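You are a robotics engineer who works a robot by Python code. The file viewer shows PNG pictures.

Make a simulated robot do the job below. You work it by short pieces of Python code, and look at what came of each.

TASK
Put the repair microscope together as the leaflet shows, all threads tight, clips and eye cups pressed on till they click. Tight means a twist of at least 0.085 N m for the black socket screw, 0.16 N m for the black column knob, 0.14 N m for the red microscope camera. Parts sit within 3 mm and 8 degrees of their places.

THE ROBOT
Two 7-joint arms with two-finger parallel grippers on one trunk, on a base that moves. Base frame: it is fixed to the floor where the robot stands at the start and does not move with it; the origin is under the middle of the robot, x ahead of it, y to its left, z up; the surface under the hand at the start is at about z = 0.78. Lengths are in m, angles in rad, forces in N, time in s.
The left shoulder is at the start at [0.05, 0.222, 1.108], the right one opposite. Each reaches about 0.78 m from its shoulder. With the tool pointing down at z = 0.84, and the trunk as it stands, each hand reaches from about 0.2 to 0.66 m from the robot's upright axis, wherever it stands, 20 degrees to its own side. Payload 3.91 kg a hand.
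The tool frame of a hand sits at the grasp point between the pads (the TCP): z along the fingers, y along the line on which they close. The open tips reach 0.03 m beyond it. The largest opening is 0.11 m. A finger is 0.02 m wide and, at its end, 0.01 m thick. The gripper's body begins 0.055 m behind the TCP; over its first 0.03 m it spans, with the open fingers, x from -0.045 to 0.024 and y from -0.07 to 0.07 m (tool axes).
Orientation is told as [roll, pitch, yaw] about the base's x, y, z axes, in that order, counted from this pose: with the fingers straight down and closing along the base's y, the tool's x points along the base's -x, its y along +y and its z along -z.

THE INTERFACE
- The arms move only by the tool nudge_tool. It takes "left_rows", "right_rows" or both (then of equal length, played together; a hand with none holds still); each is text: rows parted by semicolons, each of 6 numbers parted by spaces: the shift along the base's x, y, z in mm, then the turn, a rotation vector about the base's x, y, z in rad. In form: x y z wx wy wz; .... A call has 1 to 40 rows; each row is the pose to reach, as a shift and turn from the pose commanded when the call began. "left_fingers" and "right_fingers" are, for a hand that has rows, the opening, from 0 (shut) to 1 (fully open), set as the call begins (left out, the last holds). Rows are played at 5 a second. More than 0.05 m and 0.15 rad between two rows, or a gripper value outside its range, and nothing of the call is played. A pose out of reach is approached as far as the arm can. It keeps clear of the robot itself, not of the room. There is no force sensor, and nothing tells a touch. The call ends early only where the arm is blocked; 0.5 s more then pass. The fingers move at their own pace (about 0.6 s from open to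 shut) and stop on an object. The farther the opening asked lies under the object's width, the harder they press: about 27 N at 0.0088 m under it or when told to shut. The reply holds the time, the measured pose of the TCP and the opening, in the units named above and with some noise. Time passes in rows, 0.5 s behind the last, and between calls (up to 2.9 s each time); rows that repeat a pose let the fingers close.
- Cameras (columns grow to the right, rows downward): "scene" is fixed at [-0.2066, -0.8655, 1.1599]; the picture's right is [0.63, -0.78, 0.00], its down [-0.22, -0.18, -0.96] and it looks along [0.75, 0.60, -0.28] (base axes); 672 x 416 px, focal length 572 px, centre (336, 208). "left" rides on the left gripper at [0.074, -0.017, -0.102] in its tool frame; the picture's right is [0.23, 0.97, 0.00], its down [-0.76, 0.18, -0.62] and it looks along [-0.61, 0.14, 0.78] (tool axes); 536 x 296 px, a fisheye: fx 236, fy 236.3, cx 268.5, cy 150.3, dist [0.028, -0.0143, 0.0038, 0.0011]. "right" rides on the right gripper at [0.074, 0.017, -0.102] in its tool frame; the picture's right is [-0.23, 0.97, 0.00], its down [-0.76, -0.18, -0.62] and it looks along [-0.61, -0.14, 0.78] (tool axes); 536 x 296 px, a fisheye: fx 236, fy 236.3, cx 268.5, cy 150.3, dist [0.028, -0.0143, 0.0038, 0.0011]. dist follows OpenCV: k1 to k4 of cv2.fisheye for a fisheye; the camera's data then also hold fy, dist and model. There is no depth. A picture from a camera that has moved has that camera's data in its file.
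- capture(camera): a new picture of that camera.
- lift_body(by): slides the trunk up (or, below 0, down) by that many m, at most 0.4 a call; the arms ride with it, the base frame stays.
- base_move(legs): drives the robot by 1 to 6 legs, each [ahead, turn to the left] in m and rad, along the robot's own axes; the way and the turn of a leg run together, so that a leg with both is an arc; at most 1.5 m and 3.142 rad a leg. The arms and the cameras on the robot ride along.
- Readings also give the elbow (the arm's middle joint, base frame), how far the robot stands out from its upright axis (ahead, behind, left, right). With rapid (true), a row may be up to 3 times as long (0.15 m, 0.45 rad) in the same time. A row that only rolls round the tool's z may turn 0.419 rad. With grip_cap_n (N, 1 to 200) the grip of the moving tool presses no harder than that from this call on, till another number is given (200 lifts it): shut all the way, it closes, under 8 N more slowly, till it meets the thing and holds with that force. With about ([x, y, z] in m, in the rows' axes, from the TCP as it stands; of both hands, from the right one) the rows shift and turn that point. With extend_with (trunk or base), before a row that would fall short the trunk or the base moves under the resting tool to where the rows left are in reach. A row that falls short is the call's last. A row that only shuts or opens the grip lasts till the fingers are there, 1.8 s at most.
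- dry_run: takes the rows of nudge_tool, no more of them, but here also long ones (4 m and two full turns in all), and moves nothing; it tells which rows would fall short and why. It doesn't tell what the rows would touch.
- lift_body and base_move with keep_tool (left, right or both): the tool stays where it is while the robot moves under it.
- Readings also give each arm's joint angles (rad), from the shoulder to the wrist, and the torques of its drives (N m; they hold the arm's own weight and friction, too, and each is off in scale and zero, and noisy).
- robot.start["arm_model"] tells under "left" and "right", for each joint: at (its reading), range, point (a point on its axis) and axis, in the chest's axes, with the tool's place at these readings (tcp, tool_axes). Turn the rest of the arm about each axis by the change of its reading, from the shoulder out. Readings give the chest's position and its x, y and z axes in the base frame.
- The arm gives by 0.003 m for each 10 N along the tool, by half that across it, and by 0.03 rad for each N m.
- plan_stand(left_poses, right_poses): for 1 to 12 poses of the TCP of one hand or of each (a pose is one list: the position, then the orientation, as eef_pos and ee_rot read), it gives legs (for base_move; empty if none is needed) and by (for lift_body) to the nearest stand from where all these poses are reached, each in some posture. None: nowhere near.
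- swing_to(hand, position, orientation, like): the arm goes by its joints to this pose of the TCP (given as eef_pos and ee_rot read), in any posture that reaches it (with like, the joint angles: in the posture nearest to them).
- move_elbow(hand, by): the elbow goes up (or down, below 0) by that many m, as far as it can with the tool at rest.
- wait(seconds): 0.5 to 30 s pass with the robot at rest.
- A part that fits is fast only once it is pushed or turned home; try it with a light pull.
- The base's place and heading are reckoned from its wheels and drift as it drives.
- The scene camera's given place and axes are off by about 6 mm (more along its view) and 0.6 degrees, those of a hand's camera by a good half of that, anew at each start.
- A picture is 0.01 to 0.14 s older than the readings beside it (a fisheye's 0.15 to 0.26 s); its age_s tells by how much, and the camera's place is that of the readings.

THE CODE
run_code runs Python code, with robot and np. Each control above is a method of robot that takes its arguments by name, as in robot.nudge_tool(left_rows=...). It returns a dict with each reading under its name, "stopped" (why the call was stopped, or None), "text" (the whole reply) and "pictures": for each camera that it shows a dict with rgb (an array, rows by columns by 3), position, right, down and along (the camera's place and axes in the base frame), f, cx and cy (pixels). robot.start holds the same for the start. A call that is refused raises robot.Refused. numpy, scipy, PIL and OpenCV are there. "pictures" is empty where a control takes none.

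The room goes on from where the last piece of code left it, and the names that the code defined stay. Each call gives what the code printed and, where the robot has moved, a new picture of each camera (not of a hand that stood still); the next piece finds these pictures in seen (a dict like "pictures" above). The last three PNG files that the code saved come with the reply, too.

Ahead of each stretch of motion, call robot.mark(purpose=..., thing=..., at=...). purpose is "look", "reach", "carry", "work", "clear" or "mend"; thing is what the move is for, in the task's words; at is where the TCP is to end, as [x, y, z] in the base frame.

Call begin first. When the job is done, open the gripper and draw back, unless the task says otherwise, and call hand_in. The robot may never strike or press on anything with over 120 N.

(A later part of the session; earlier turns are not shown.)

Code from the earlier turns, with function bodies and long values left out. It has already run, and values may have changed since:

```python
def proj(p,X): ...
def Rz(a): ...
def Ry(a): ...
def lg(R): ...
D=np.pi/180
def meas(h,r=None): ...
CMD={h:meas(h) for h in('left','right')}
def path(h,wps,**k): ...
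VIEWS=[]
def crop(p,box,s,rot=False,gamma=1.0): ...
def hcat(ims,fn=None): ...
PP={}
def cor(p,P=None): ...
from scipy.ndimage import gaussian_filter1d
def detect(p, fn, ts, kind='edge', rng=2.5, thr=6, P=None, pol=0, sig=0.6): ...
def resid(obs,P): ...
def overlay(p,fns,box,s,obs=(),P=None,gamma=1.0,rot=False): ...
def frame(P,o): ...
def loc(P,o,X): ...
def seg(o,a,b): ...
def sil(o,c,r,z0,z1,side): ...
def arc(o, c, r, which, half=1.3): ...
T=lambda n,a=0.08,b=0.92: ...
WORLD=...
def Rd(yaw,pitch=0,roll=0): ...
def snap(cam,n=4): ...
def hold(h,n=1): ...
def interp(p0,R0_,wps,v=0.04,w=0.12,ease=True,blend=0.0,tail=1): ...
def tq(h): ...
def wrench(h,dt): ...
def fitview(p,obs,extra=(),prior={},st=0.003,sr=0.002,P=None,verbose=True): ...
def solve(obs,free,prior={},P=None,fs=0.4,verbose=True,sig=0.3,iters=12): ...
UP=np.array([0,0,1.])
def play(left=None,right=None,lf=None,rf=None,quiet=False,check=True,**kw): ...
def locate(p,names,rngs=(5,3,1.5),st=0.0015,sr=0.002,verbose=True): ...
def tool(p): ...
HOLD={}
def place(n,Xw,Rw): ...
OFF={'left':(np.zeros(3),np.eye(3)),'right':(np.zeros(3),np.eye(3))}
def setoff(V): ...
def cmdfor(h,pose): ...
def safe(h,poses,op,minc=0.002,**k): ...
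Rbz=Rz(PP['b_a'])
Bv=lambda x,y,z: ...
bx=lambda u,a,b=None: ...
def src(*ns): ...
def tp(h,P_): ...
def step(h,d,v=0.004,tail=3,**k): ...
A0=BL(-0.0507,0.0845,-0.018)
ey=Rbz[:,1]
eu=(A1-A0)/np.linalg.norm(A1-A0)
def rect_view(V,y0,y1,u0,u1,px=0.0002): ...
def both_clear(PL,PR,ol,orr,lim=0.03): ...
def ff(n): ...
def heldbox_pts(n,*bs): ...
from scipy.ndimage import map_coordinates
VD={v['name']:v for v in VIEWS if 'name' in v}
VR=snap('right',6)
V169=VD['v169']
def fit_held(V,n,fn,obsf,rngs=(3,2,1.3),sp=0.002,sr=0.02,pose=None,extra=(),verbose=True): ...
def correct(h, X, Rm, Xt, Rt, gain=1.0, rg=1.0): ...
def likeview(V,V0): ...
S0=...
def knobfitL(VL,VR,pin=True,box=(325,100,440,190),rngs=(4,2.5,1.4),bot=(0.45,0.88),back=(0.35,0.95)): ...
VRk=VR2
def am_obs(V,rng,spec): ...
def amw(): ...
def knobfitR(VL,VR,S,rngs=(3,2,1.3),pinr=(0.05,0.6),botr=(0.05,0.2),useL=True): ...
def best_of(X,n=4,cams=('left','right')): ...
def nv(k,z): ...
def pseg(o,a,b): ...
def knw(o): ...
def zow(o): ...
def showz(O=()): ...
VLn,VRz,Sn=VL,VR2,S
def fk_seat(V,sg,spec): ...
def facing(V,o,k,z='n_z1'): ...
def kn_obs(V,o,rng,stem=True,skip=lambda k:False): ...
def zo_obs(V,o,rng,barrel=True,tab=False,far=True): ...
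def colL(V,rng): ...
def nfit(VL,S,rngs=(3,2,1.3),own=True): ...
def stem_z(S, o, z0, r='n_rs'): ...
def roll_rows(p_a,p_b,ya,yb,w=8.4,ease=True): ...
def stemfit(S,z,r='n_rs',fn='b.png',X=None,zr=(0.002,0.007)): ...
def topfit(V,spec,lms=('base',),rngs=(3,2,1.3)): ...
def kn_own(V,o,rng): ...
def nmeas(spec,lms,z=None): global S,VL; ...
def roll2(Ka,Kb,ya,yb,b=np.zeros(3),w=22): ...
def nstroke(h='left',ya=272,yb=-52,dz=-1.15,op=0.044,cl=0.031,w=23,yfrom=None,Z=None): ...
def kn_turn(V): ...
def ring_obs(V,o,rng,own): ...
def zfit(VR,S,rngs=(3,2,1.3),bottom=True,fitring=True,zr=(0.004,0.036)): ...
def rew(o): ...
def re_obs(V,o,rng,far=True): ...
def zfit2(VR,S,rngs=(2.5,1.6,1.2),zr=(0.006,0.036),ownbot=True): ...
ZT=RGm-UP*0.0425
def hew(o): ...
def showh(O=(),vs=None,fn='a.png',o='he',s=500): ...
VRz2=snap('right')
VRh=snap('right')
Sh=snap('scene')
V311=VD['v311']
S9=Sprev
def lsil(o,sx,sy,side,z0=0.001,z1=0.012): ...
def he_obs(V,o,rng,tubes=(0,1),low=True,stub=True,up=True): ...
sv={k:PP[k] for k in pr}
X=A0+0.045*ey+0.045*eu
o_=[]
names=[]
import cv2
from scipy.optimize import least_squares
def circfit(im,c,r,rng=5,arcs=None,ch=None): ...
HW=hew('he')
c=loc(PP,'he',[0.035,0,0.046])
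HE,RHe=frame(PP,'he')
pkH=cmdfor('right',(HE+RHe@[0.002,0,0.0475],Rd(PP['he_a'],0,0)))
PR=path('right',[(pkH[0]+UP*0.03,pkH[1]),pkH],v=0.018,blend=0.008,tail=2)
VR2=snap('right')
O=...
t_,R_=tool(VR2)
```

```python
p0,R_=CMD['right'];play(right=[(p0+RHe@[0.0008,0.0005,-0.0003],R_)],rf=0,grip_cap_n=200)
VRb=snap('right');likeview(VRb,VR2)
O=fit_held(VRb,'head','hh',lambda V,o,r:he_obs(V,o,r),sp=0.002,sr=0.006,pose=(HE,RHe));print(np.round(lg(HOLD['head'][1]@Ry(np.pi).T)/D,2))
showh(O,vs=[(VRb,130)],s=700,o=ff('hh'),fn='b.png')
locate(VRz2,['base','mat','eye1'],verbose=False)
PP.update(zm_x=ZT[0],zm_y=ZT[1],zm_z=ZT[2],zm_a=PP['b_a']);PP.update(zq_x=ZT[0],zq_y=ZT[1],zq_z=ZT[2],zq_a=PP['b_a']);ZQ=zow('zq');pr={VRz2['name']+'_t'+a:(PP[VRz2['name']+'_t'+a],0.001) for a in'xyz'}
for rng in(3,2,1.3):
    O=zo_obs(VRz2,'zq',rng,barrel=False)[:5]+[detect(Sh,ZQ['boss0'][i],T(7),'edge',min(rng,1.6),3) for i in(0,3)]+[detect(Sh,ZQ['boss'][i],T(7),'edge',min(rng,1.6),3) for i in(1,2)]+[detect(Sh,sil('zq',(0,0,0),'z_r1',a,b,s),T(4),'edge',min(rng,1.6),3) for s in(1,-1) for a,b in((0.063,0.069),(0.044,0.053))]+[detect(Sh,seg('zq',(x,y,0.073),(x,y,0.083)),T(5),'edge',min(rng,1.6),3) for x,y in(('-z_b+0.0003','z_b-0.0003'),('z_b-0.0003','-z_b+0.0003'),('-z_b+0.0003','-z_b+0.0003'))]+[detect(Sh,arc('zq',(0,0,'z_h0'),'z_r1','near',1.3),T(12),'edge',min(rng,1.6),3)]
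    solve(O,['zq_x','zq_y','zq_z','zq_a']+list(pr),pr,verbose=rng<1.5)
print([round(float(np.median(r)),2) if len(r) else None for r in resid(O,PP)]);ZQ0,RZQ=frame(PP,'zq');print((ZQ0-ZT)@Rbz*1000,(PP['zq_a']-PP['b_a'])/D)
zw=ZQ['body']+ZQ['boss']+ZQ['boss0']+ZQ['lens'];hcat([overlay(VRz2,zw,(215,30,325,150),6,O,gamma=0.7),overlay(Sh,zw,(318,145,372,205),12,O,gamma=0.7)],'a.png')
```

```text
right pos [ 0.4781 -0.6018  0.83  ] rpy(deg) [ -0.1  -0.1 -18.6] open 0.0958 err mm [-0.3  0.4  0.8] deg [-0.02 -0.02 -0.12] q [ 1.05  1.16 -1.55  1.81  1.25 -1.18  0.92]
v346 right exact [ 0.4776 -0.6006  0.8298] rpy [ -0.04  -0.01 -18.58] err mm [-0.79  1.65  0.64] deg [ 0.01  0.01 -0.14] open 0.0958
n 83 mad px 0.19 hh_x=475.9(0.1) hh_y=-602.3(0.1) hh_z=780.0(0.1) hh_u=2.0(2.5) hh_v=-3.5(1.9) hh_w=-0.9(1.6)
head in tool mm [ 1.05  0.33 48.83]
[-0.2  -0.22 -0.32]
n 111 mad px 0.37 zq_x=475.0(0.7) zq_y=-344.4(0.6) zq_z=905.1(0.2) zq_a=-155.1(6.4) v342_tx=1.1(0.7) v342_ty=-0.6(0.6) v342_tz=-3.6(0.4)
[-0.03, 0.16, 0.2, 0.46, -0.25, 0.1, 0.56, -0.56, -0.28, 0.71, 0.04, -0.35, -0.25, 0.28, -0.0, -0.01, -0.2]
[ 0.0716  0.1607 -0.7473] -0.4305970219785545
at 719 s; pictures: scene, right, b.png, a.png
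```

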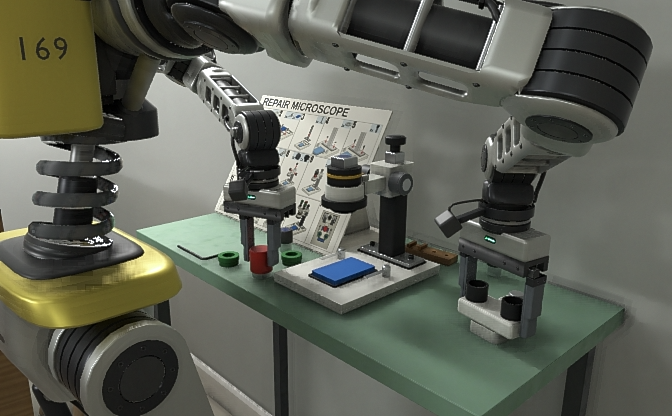

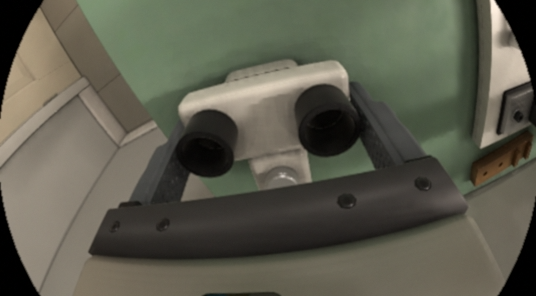

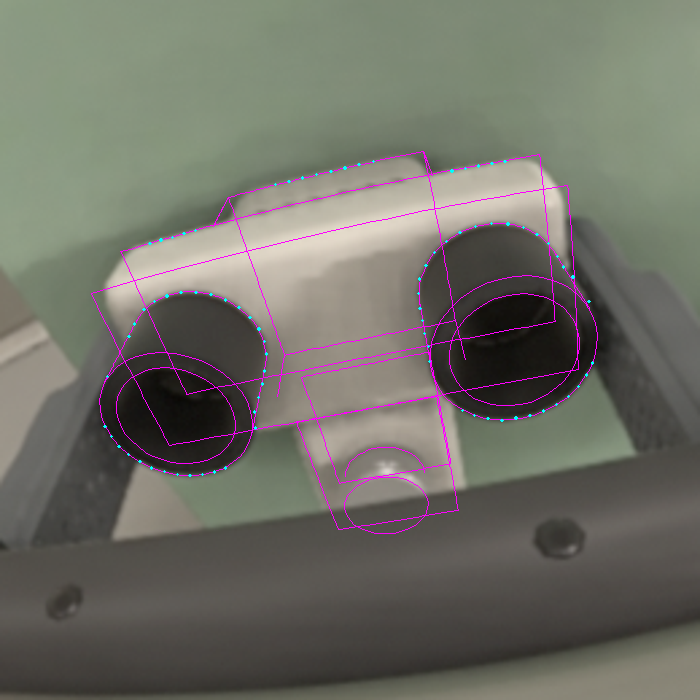

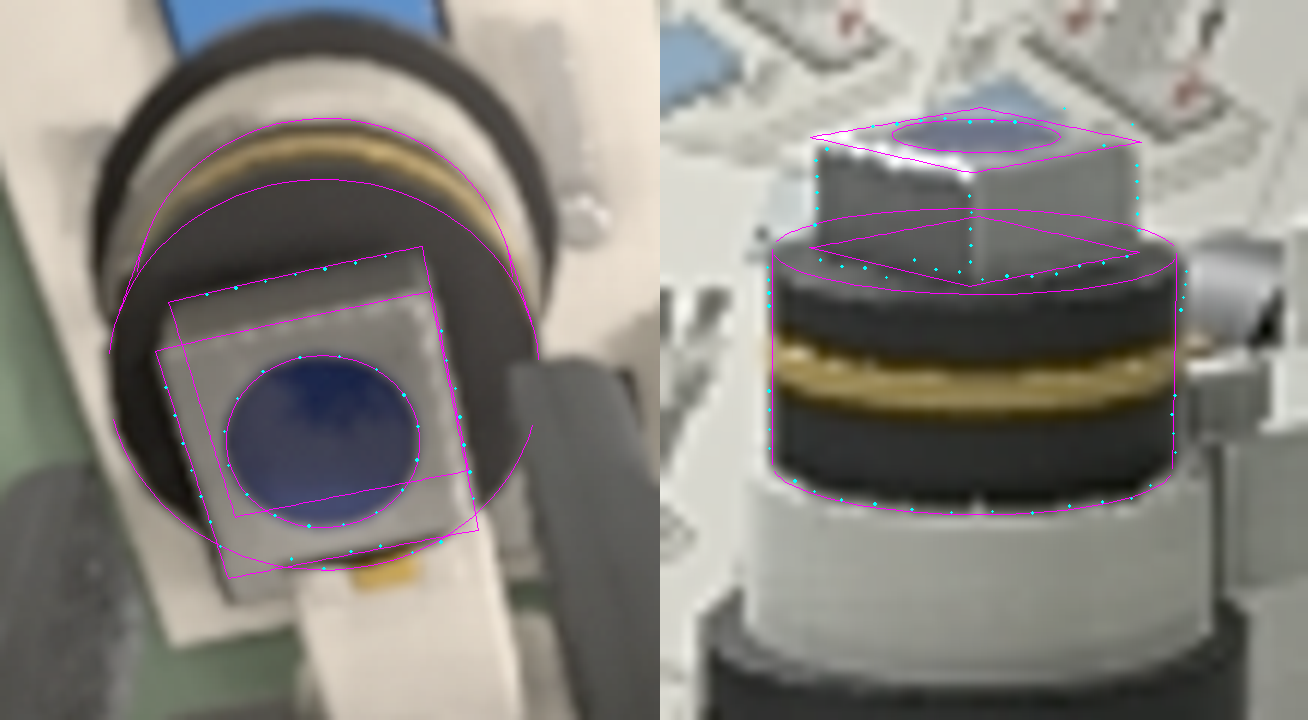

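```python
WORLD.pop('head',None);BT=ZQ0+UP*0.0851;OFF['right']=(np.array([-0.0006,-0.0005,-0.0015]),Rz(0.25*D))
hpts=heldbox_pts('head',(-0.0245,0.018,-0.048,0.048,0.019,0.04),(-0.024,0.024,-0.024,0.024,0,0.019),(0.018,0.056,-0.017,0.017,0.019,0.05))
abH=cmdfor('right',place('head',BT+UP*0.0045,RZQ));p0,R_=CMD['right']
PR=path('right',[(p0+UP*0.012,R_)],v=0.006,ease=False,tail=0)+interp(p0+UP*0.012,R_,[(p0+UP*0.10,R_),(abH[0]+Bv(0,-150,10),abH[1]),(abH[0]+Bv(0,-5,16),abH[1]),abH],v=0.03,blend=0.03,tail=2)
safe('right',tp('right',PR),0.096,held=hpts,lim=0.03,skip=('table',));assert both_clear(hold('left'),PR,0.037,0.096)>0.02
robot.mark(purpose='carry',thing='head',at=list(map(float,abH[0])))
play(right=PR)
VR2=snap('right');S=snap('scene');likeview(S,S0)
crop(VR2,(120,0,420,200),4).save('a.png');crop(S,(295,85,415,215),8,gamma=0.8).save('b.png')
```

```text
right 20 rows; near: held-zoomM 3.7@17 | ik err 0.0000 margin 0.31 q_end [ 1.78  0.54 -1.68  2.06  1.73 -1.49  1.54]
two arms: hands 45@17, Lhand-Rarm 169@19, Rhand-Larm 44@19, arms 165@19
right pos [ 0.4769 -0.3444  1.0454] rpy(deg) [-0.2  0.3 -9.5] open 0.0958 err mm [ 0.1 -0.1  0.4] deg [-0.02  0.07  0.01] q [ 1.53  0.53 -1.4   2.05  1.62 -1.73  1.57]
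v347 right exact [ 0.4763 -0.3435  1.0435] rpy [-0.23  0.38 -9.4 ] err mm [-0.5   0.8  -1.54] deg [-0.01  0.17  0.06] open 0.0958
at 723 s; pictures: scene, right, a.png, b.png
```

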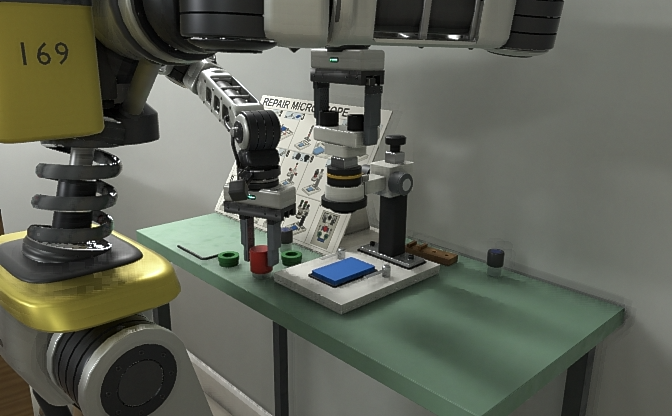

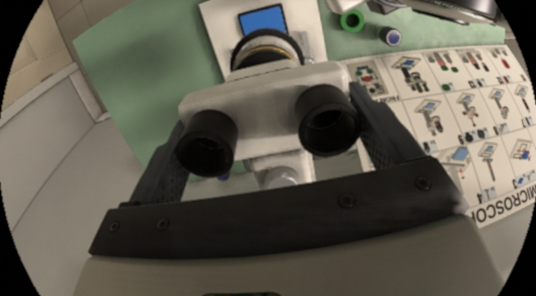

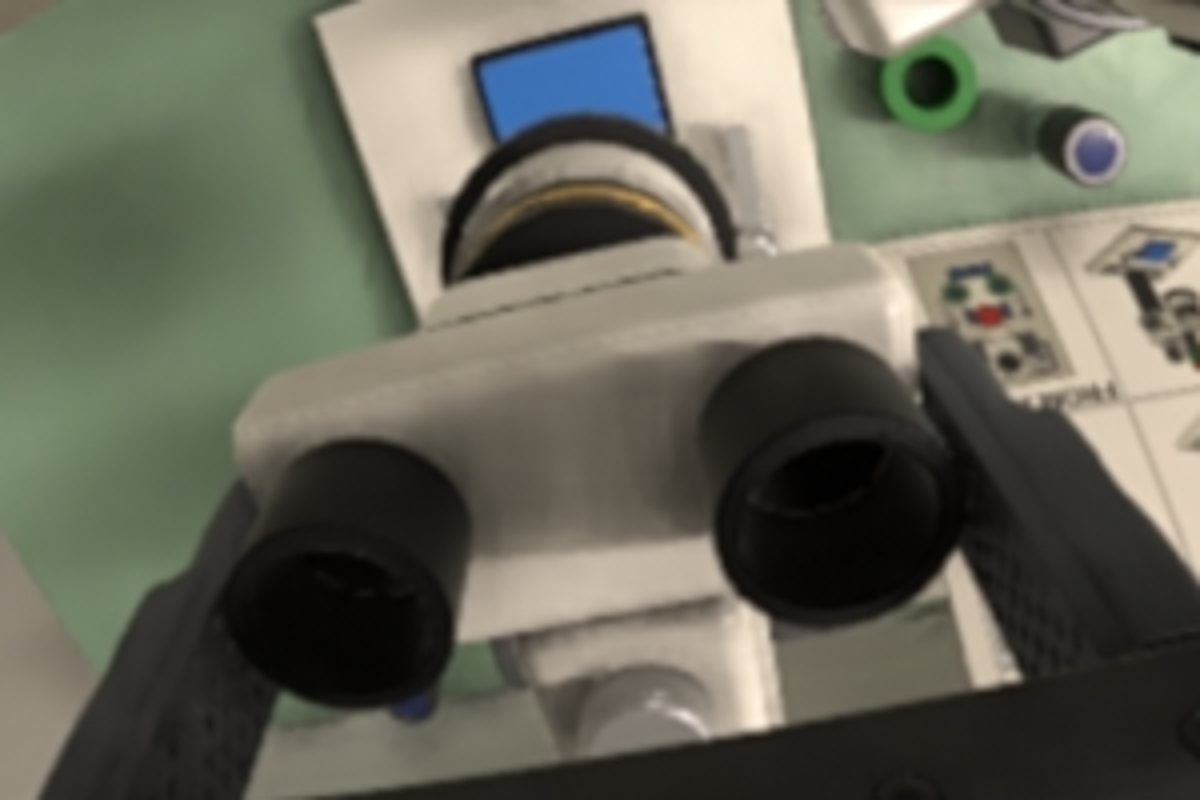

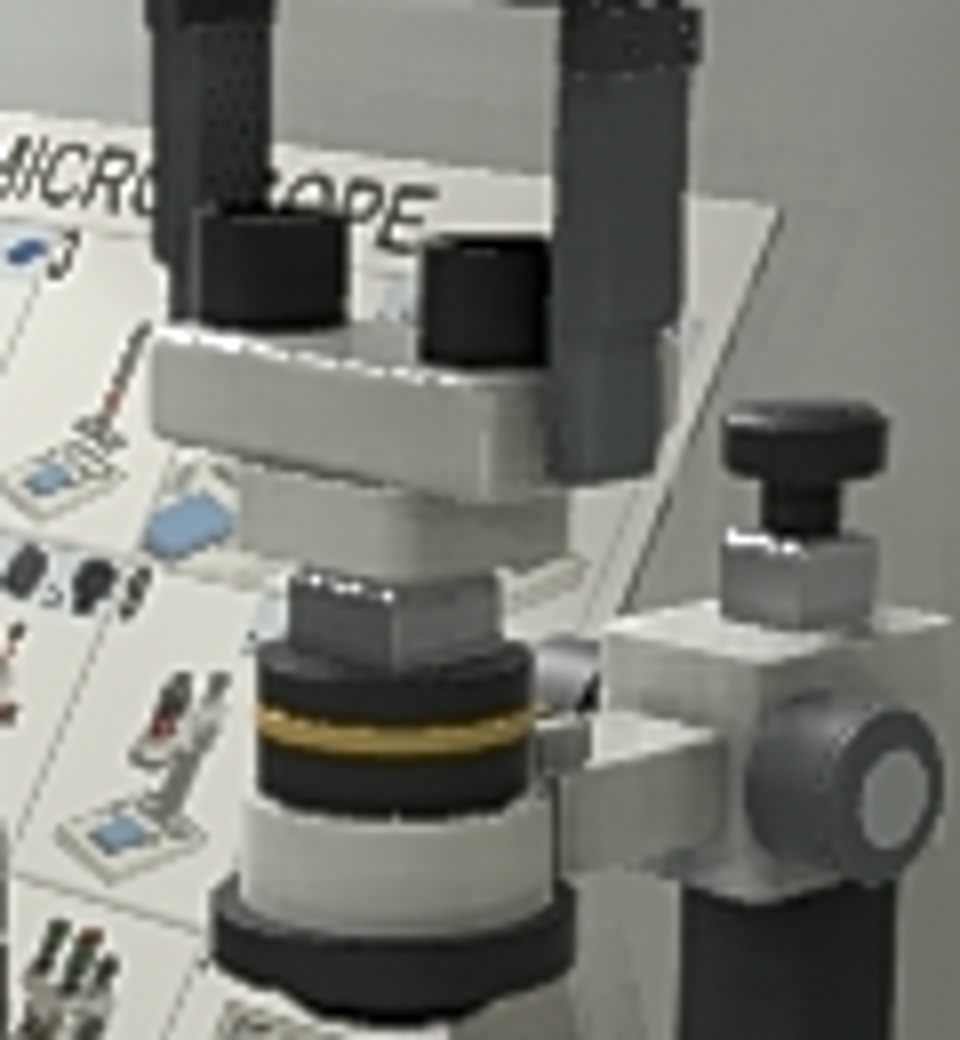

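```python
def hfit(VR,S,rngs=(3,2,1.3),boss=True):
    OL=locate(VR,['base','mat','eye1','cup2'],verbose=False)
    for o_ in OL:o_['w']=0.3
    for rng in rngs:
        O1=[detect(VR,arc('rg',(0,0,'a_zl-a_zr'),'a_rl','near',1.2),T(16),'edge',rng,3),detect(VR,arc('rg',(0,0,'a_zl-a_zr'),'a_ro','near',1.0),T(14),'edge',min(rng,1.5),3),detect(VR,arc('zq',(0,0,'z_h0'),'z_r1','near',0.9),T(14),'edge',min(rng,1.5),3)]
        O1=[detect(VR,arc('rg',(0,0,'-a_zr'),'a_rl','near',1.2),T(16),'edge',rng,3)]+O1[1:];fitview(VR,O1+OL,st=0.002,sr=0.003,verbose=False)
    print([round(float(np.median(r)),2) if len(r) else None for r in resid(O1,PP)])
    O=fit_held(VR,'head','hh',lambda V,o,r:he_obs(V,o,r),sp=0.001,sr=0.006,verbose=False);t_,R_=ff('hh')(PP);dd=(t_-BT)@RZQ*1000
    d=BT-cor(S)['position'];d[2]=0;d/=np.linalg.norm(d);rt=np.cross(d,UP);r2=(rt@RZQ)[:2];PP.update(l1=0.,l2=0.,l3=0.,h2=0.)
    o1=lambda P:(ZQ0+rt*P['l1'],RZQ);o2=lambda P:(t_+rt*P['l2']+UP*P['h2'],R_);o3=lambda P:(t_+rt*P['l3']+UP*P['h2'],R_)
    for rng in rngs:
        rng=min(rng,2)
        OS1=[detect(S,sil(o1,(0,0,0),'z_r1',0.044,0.053,s),T(5),'edge',rng,3) for s in(1,-1)]+([detect(S,seg(o1,(x,y,0.073),(x,y,0.083)),T(5),'edge',rng,3) for x,y in(('-z_b+0.0005','z_b-0.0005'),('z_b-0.0005','-z_b+0.0005'))] if boss else []);solve(OS1,['l1'],verbose=False,fs=1)
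        HW=hew(o2);OS2=[detect(S,f,T(6),'edge',rng,5) for f in HW['tubeB']]+[detect(S,sil(o2,('-h_xt','h_yt',0),'h_ro',0.043,0.058,s),T(6),'edge',rng,5) for s in(1,-1)]+[detect(S,sil(o2,('-h_xt','-h_yt',0),'h_ro',0.043,0.058,s),T(6),'edge',rng,5) for s in(1,-1)]+[detect(S,HW['upB'][3],T(8,0.7,0.95),'edge',rng,3)]
        keep=[a for a in OS2 if len(a['ts'])];solve(keep,['l2','h2'],verbose=False,fs=0.6)
        OS3=[detect(S,lsil(o3,-1,1,s1,0.003,0.014),T(6),'edge',rng,2) for s1 in(SGL,)]+[detect(S,lsil(o3,1,-1,-SGL,0.003,0.012),T(6),'edge',rng,2)];solve(OS3,['l3'],verbose=False,fs=3)
    base=dd[:2]@r2;sT=base+(PP['l2']-PP['l1'])*1e3;sL=base+(PP['l3']-PP['l1'])*1e3
    print('own',np.round(dd,2),np.round(lg(RZQ.T@R_)/D,2),'| scene: height %.2f sideways by tubes %.2f by lower block %.2f (own predicts %.2f) zoom l1 %.2f'%(dd[2]+PP['h2']*1e3,sT,sL,base,PP['l1']*1e3),'-> x %.2f %.2f'%((sT-r2[1]*dd[1])/r2[0],(sL-r2[1]*dd[1])/r2[0]))
    print([round(float(np.median(r)),2) if len(r) else None for r in resid(OS1+OS2+OS3,PP)])
    HW=hew(o2);ZQ=zow(o1);hw=HW['loB']+HW['upB']+HW['tubeB']+HW['tubeS']+[lsil(o3,-1,1,SGL),lsil(o3,1,-1,-SGL)]
    hcat([overlay(VR,hew(ff('hh'))['loB']+[a['fn'] for a in O1],(215,15,325,100),6.5,O1+O,gamma=0.7),overlay(S,hw+ZQ['boss']+ZQ['body'],(310,105,380,195),11,OS1+OS2+OS3,gamma=0.9)],'a.png');return dd,t_,R_
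q=cor(S);Xa=[lsil('zq',-1,1,s)(PP,np.array([0.5]),q)[0] for s in(1,-1)];SGL=1 if proj(q,Xa[0])[0]<proj(q,Xa[1])[0] else -1
dd,tH,RH=hfit(VR2,S)
```

```text
[-0.93, -0.05, 0.87]
head in tool mm [ 1.3   0.41 49.03]
own [0.84 1.3  5.73] [-0.    0.72 -0.1 ] | scene: height 4.51 sideways by tubes 0.69 by lower block 1.38 (own predicts -0.29) zoom l1 -0.01 -> x 2.20 3.15
[0.03, -0.24, 0.11, 0.14, -0.16, -0.19, 0.04, 0.52, None, -0.32, 0.72, -0.02, 0.03]
at 723 s; pictures: a.png
```

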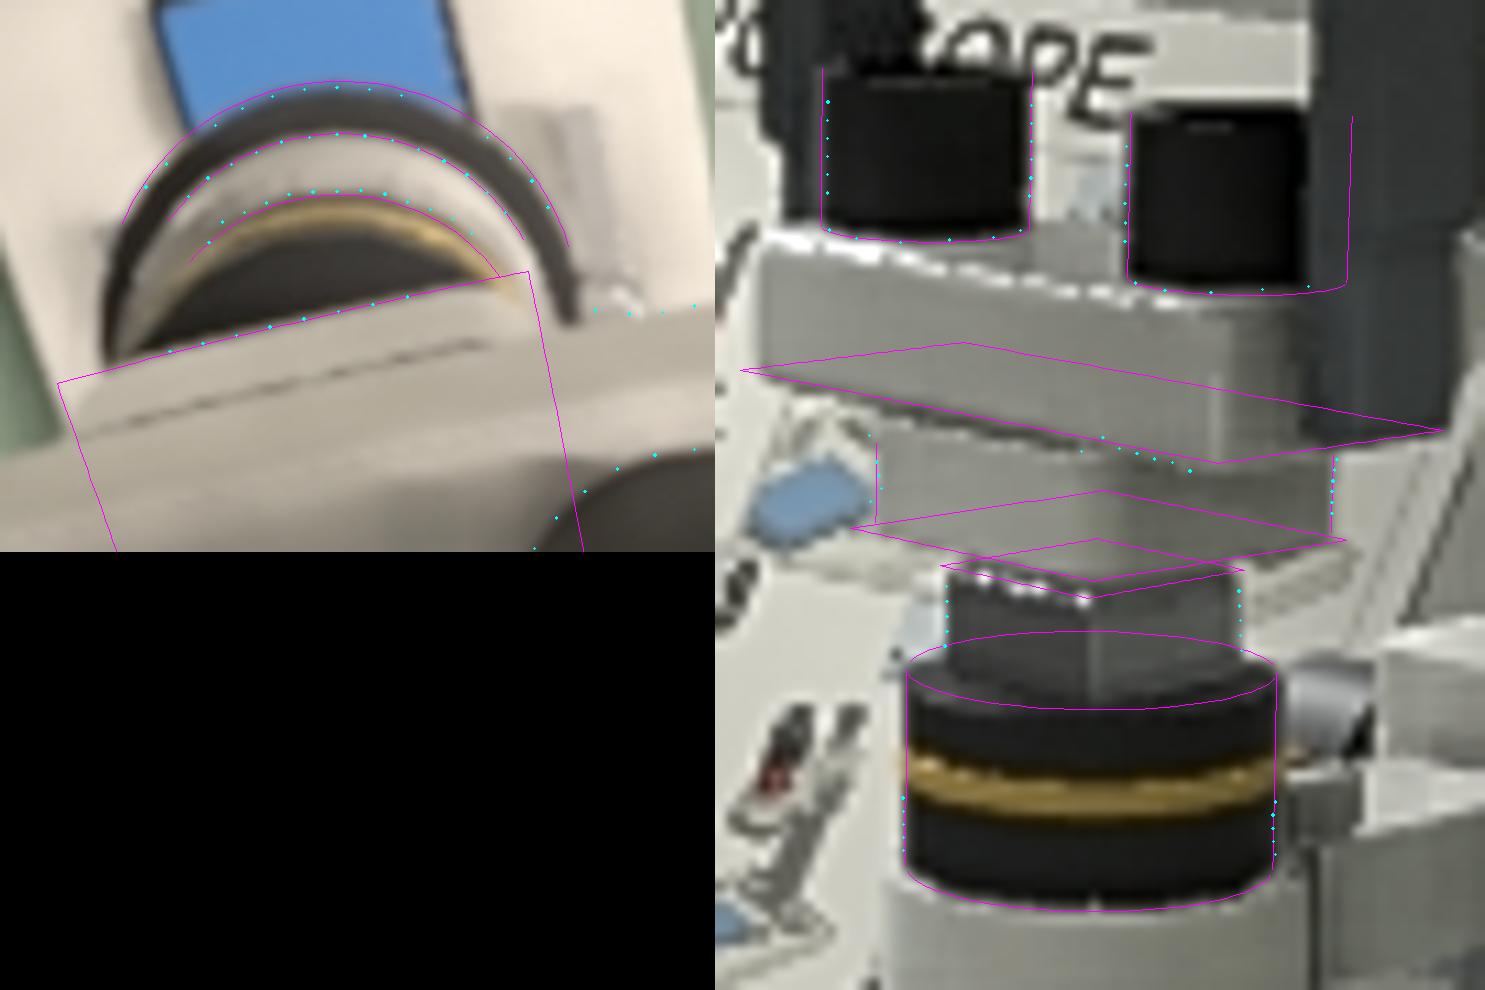

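```python
tg=correct('right',BT+RZQ@np.array([1.9,1.2,4.5])*1e-3,RH,BT+UP*0.002,RZQ,rg=0.8)
play(right=path('right',[tg],v=0.0015,tail=3))
VR2=snap('right');S=snap('scene');likeview(S,S0);dd,tH,RH=hfit(VR2,S)
```

```text
right pos [ 0.4739 -0.3457  1.0424] rpy(deg) [-0.2 -0.4 -9.4] open 0.0958 err mm [-0.3 -0.6 -0.1] deg [ 0.01 -0.05 -0.01] q [ 1.53  0.54 -1.4   2.07  1.6  -1.72  1.58]
v349 right exact [ 0.4727 -0.3446  1.0415] rpy [-0.14 -0.42 -9.53] err mm [-1.46  0.49 -1.03] deg [ 0.03 -0.07 -0.14] open 0.0958
[-0.92, -0.04, 0.81]
head in tool mm [ 1.33  0.43 49.05]
own [-2.18 -0.3   3.79] [ 0.15 -0.05 -0.17] | scene: height 2.23 sideways by tubes -0.30 by lower block 0.43 (own predicts -1.37) zoom l1 -0.00 -> x -0.69 0.31
[0.04, -0.24, 0.12, 0.08, -0.15, -0.1, -0.01, 0.52, None, -0.28, 0.59, -0.4, 0.36]
at 725 s; pictures: scene, right, a.png
```

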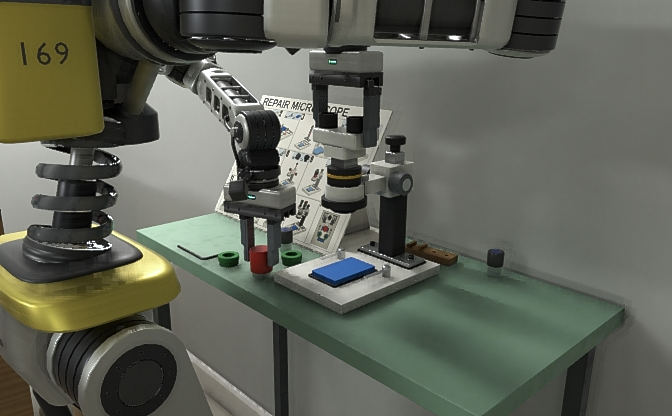

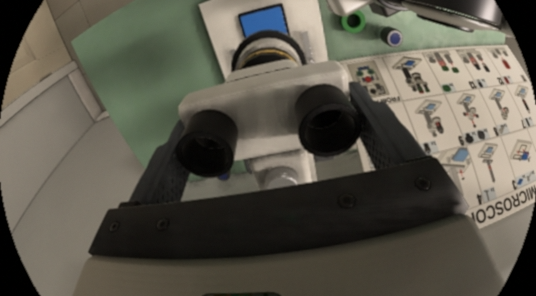

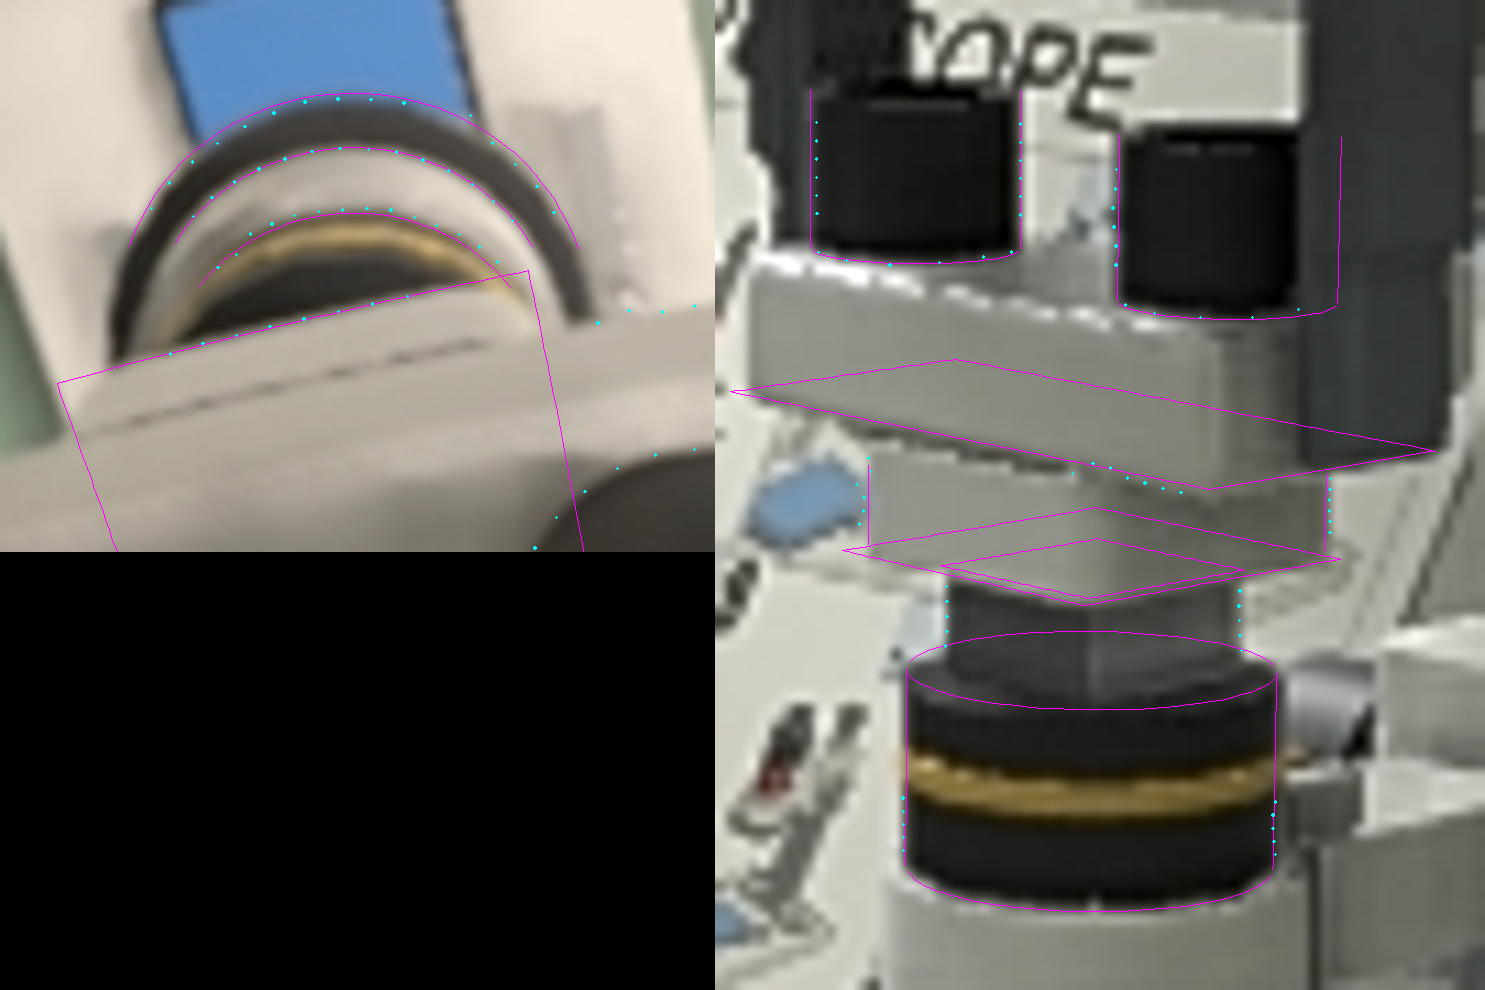

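```python
VR2=snap('right',6);S=snap('scene',6);likeview(S,S0)
dd,t_,R_=hfit(VR2,S)
print(CMD['right'][0],meas('right')[0],tq('right'))
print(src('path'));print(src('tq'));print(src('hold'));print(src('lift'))
```

```text
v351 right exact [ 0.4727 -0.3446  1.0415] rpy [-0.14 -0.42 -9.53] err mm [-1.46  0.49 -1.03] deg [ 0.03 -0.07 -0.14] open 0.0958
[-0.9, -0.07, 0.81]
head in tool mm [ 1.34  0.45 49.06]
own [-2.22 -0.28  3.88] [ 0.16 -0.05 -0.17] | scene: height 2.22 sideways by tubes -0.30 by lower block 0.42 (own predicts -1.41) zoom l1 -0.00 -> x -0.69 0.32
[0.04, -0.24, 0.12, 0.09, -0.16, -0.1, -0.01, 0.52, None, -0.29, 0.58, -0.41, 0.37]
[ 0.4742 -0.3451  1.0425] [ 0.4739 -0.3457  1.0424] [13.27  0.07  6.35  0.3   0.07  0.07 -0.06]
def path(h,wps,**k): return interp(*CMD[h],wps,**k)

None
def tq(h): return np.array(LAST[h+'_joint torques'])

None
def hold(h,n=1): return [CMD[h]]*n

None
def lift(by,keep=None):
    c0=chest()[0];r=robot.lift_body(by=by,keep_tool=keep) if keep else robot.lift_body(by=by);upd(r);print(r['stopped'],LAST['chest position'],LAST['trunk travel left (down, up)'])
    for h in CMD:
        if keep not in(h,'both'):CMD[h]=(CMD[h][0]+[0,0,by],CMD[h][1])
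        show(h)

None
at 725 s; pictures: a.png
```

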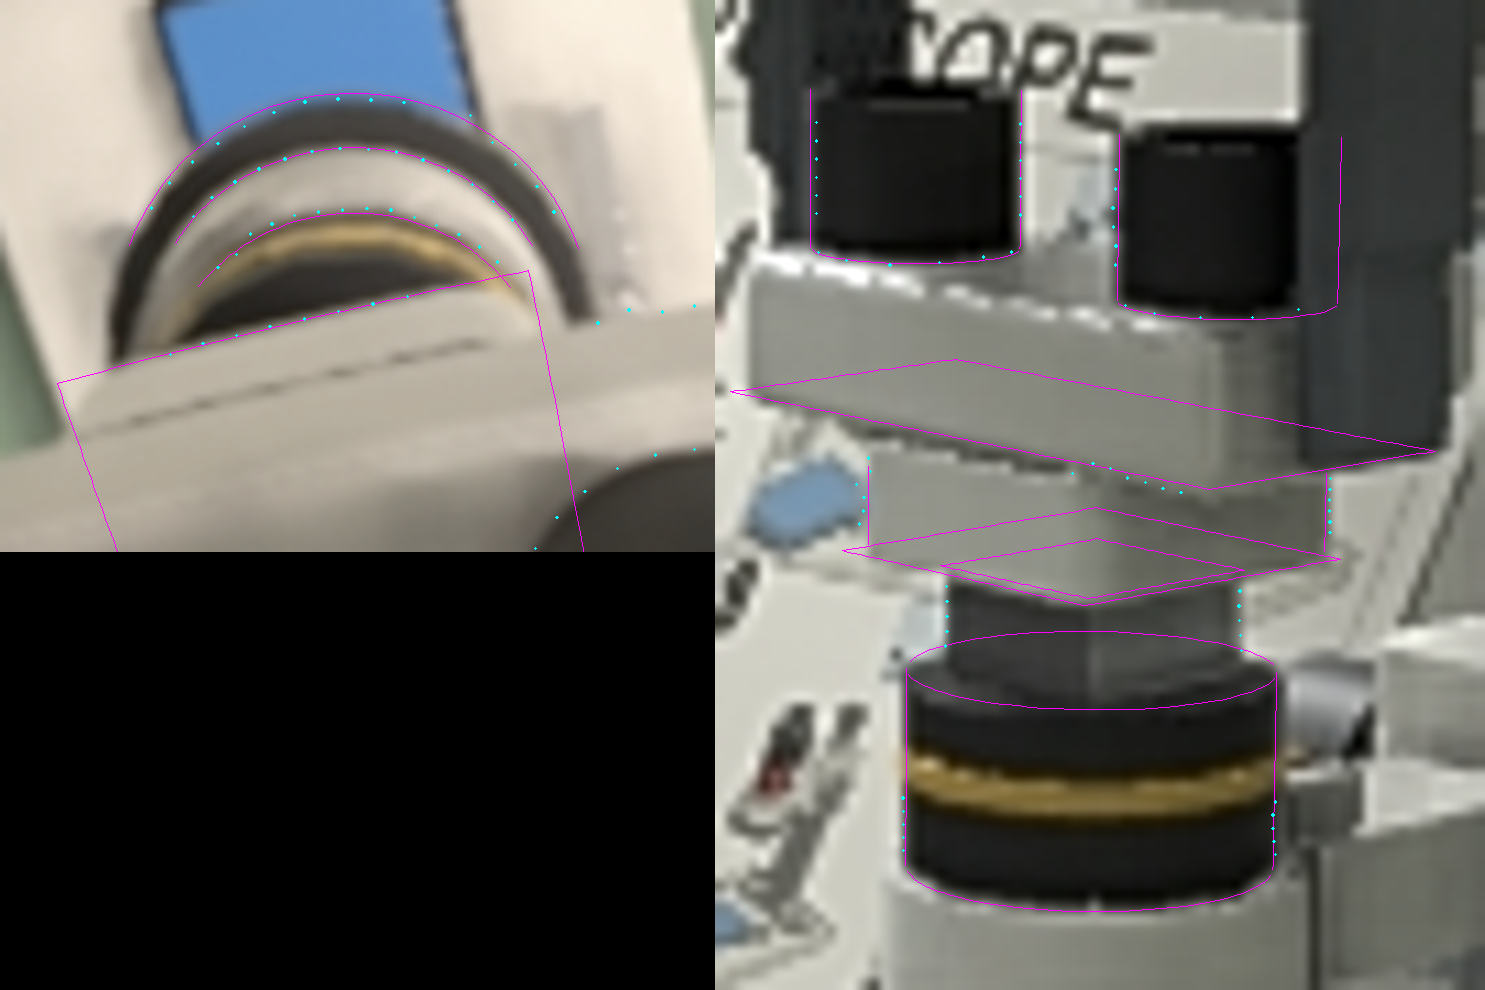

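```python
tq0=tq('right');p0,R_=CMD['right']
robot.mark(purpose='carry',thing='head',at=list(map(float,p0+Bv(0.4,0.3,-16.5))))
P_=path('right',[(p0+Bv(0.4,0.3,-0.5),R_)],v=0.002,tail=1)
P_+=interp(*P_[-1],[(p0+Bv(0.4,0.3,-7.5),R_)],v=0.002,tail=3)
play(right=P_)
print(wrench('right',tq('right')-tq0),tq('right'))
VR2=snap('right',6);S=snap('scene',6);likeview(S,S0)
dd,t_,R_=hfit(VR2,S,boss=True)
```

```text
right pos [ 0.4737 -0.3439  1.0355] rpy(deg) [-0.1 -0.3 -9.5] open 0.0958 err mm [-0.9  1.   0.5] deg [ 0.14  0.05 -0.07] q [ 1.51  0.54 -1.41  2.07  1.58 -1.71  1.58]
[-0.2  0.2  0.4] [12.81  0.51  6.38  0.45  0.    0.04 -0.05]
v353 right exact [ 0.4732 -0.3444  1.0337] rpy [-0.17 -0.38 -9.43] err mm [-1.43  0.43 -1.27] deg [ 0.01 -0.03 -0.04] open 0.0958
[-0.94, 0.0, 0.67]
head in tool mm [ 1.34  0.43 49.09]
own [-1.74  0.12 -3.75] [ 0.11 -0.03 -0.13] | scene: height -4.88 sideways by tubes -0.25 by lower block 0.58 (own predicts -1.34) zoom l1 0.03 -> x -0.23 0.92
[0.03, -0.19, 0.01, 0.18, -0.15, -0.06, -0.02, 0.46, None, -0.25, 0.39, -0.05, 0.21]
at 727 s; pictures: scene, right, a.png
```

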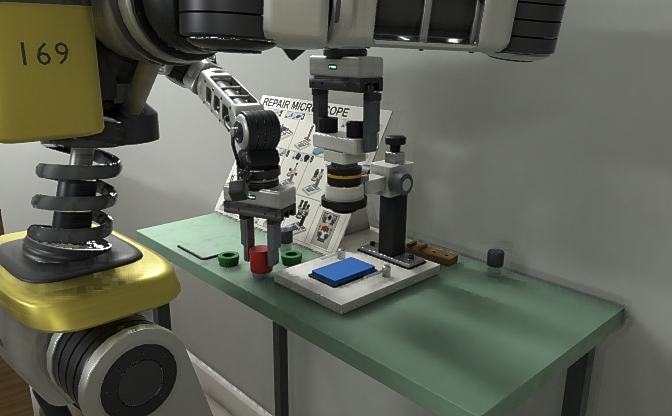

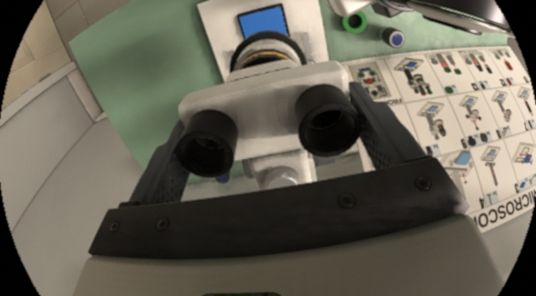

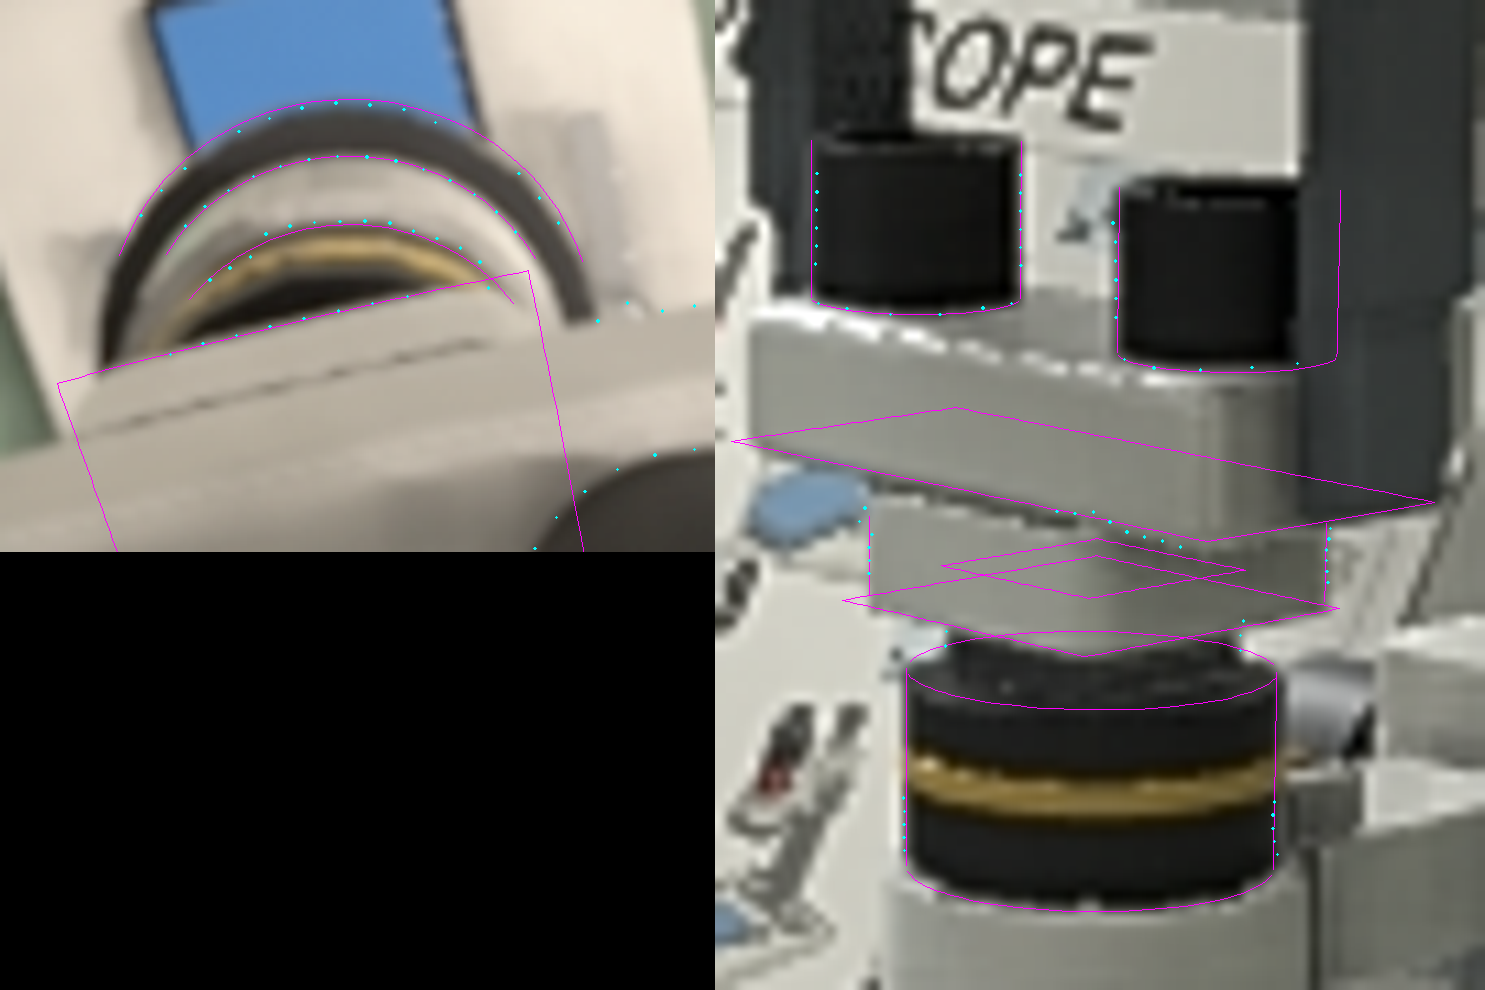

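```python
step('right',(0,0,-12.0),v=0.003,tail=3)
print(wrench('right',tq('right')-tq0),tq('right'))
VR2=snap('right',6);S=snap('scene',6);likeview(S,S0)
dd,t_,R_=hfit(VR2,S,boss=False)
```

```text
right pos [ 0.4734 -0.3443  1.026 ] rpy(deg) [-0.1 -0.6 -9.4] open 0.0958 err mm [-1.2  0.6  3. ] deg [ 0.09 -0.29 -0.01] q [ 1.49  0.54 -1.43  2.08  1.55 -1.7   1.58]
[ 0.1 -0.   5.7] [11.42  0.73  4.82  0.48  0.08  0.11 -0.07]
v355 right exact [ 0.473  -0.3443  1.024 ] rpy [-0.1  -0.65 -9.29] err mm [-1.67  0.55  0.95] deg [ 0.04 -0.31  0.09] open 0.0958
[-0.95, -0.03, 0.48]
head in tool mm [ 1.2   0.46 49.02]
own [ -1.63   0.82 -13.74] [ 0.19 -0.43 -0.05] | scene: height -15.09 sideways by tubes -0.29 by lower block 0.24 (own predicts -1.75) zoom l1 -0.05 -> x 0.38 1.12
[0.09, -0.13, -0.15, -0.15, -0.01, 0.5, None, -0.25, 0.35, -0.07, 0.02]
at 730 s; pictures: scene, right, a.png
```

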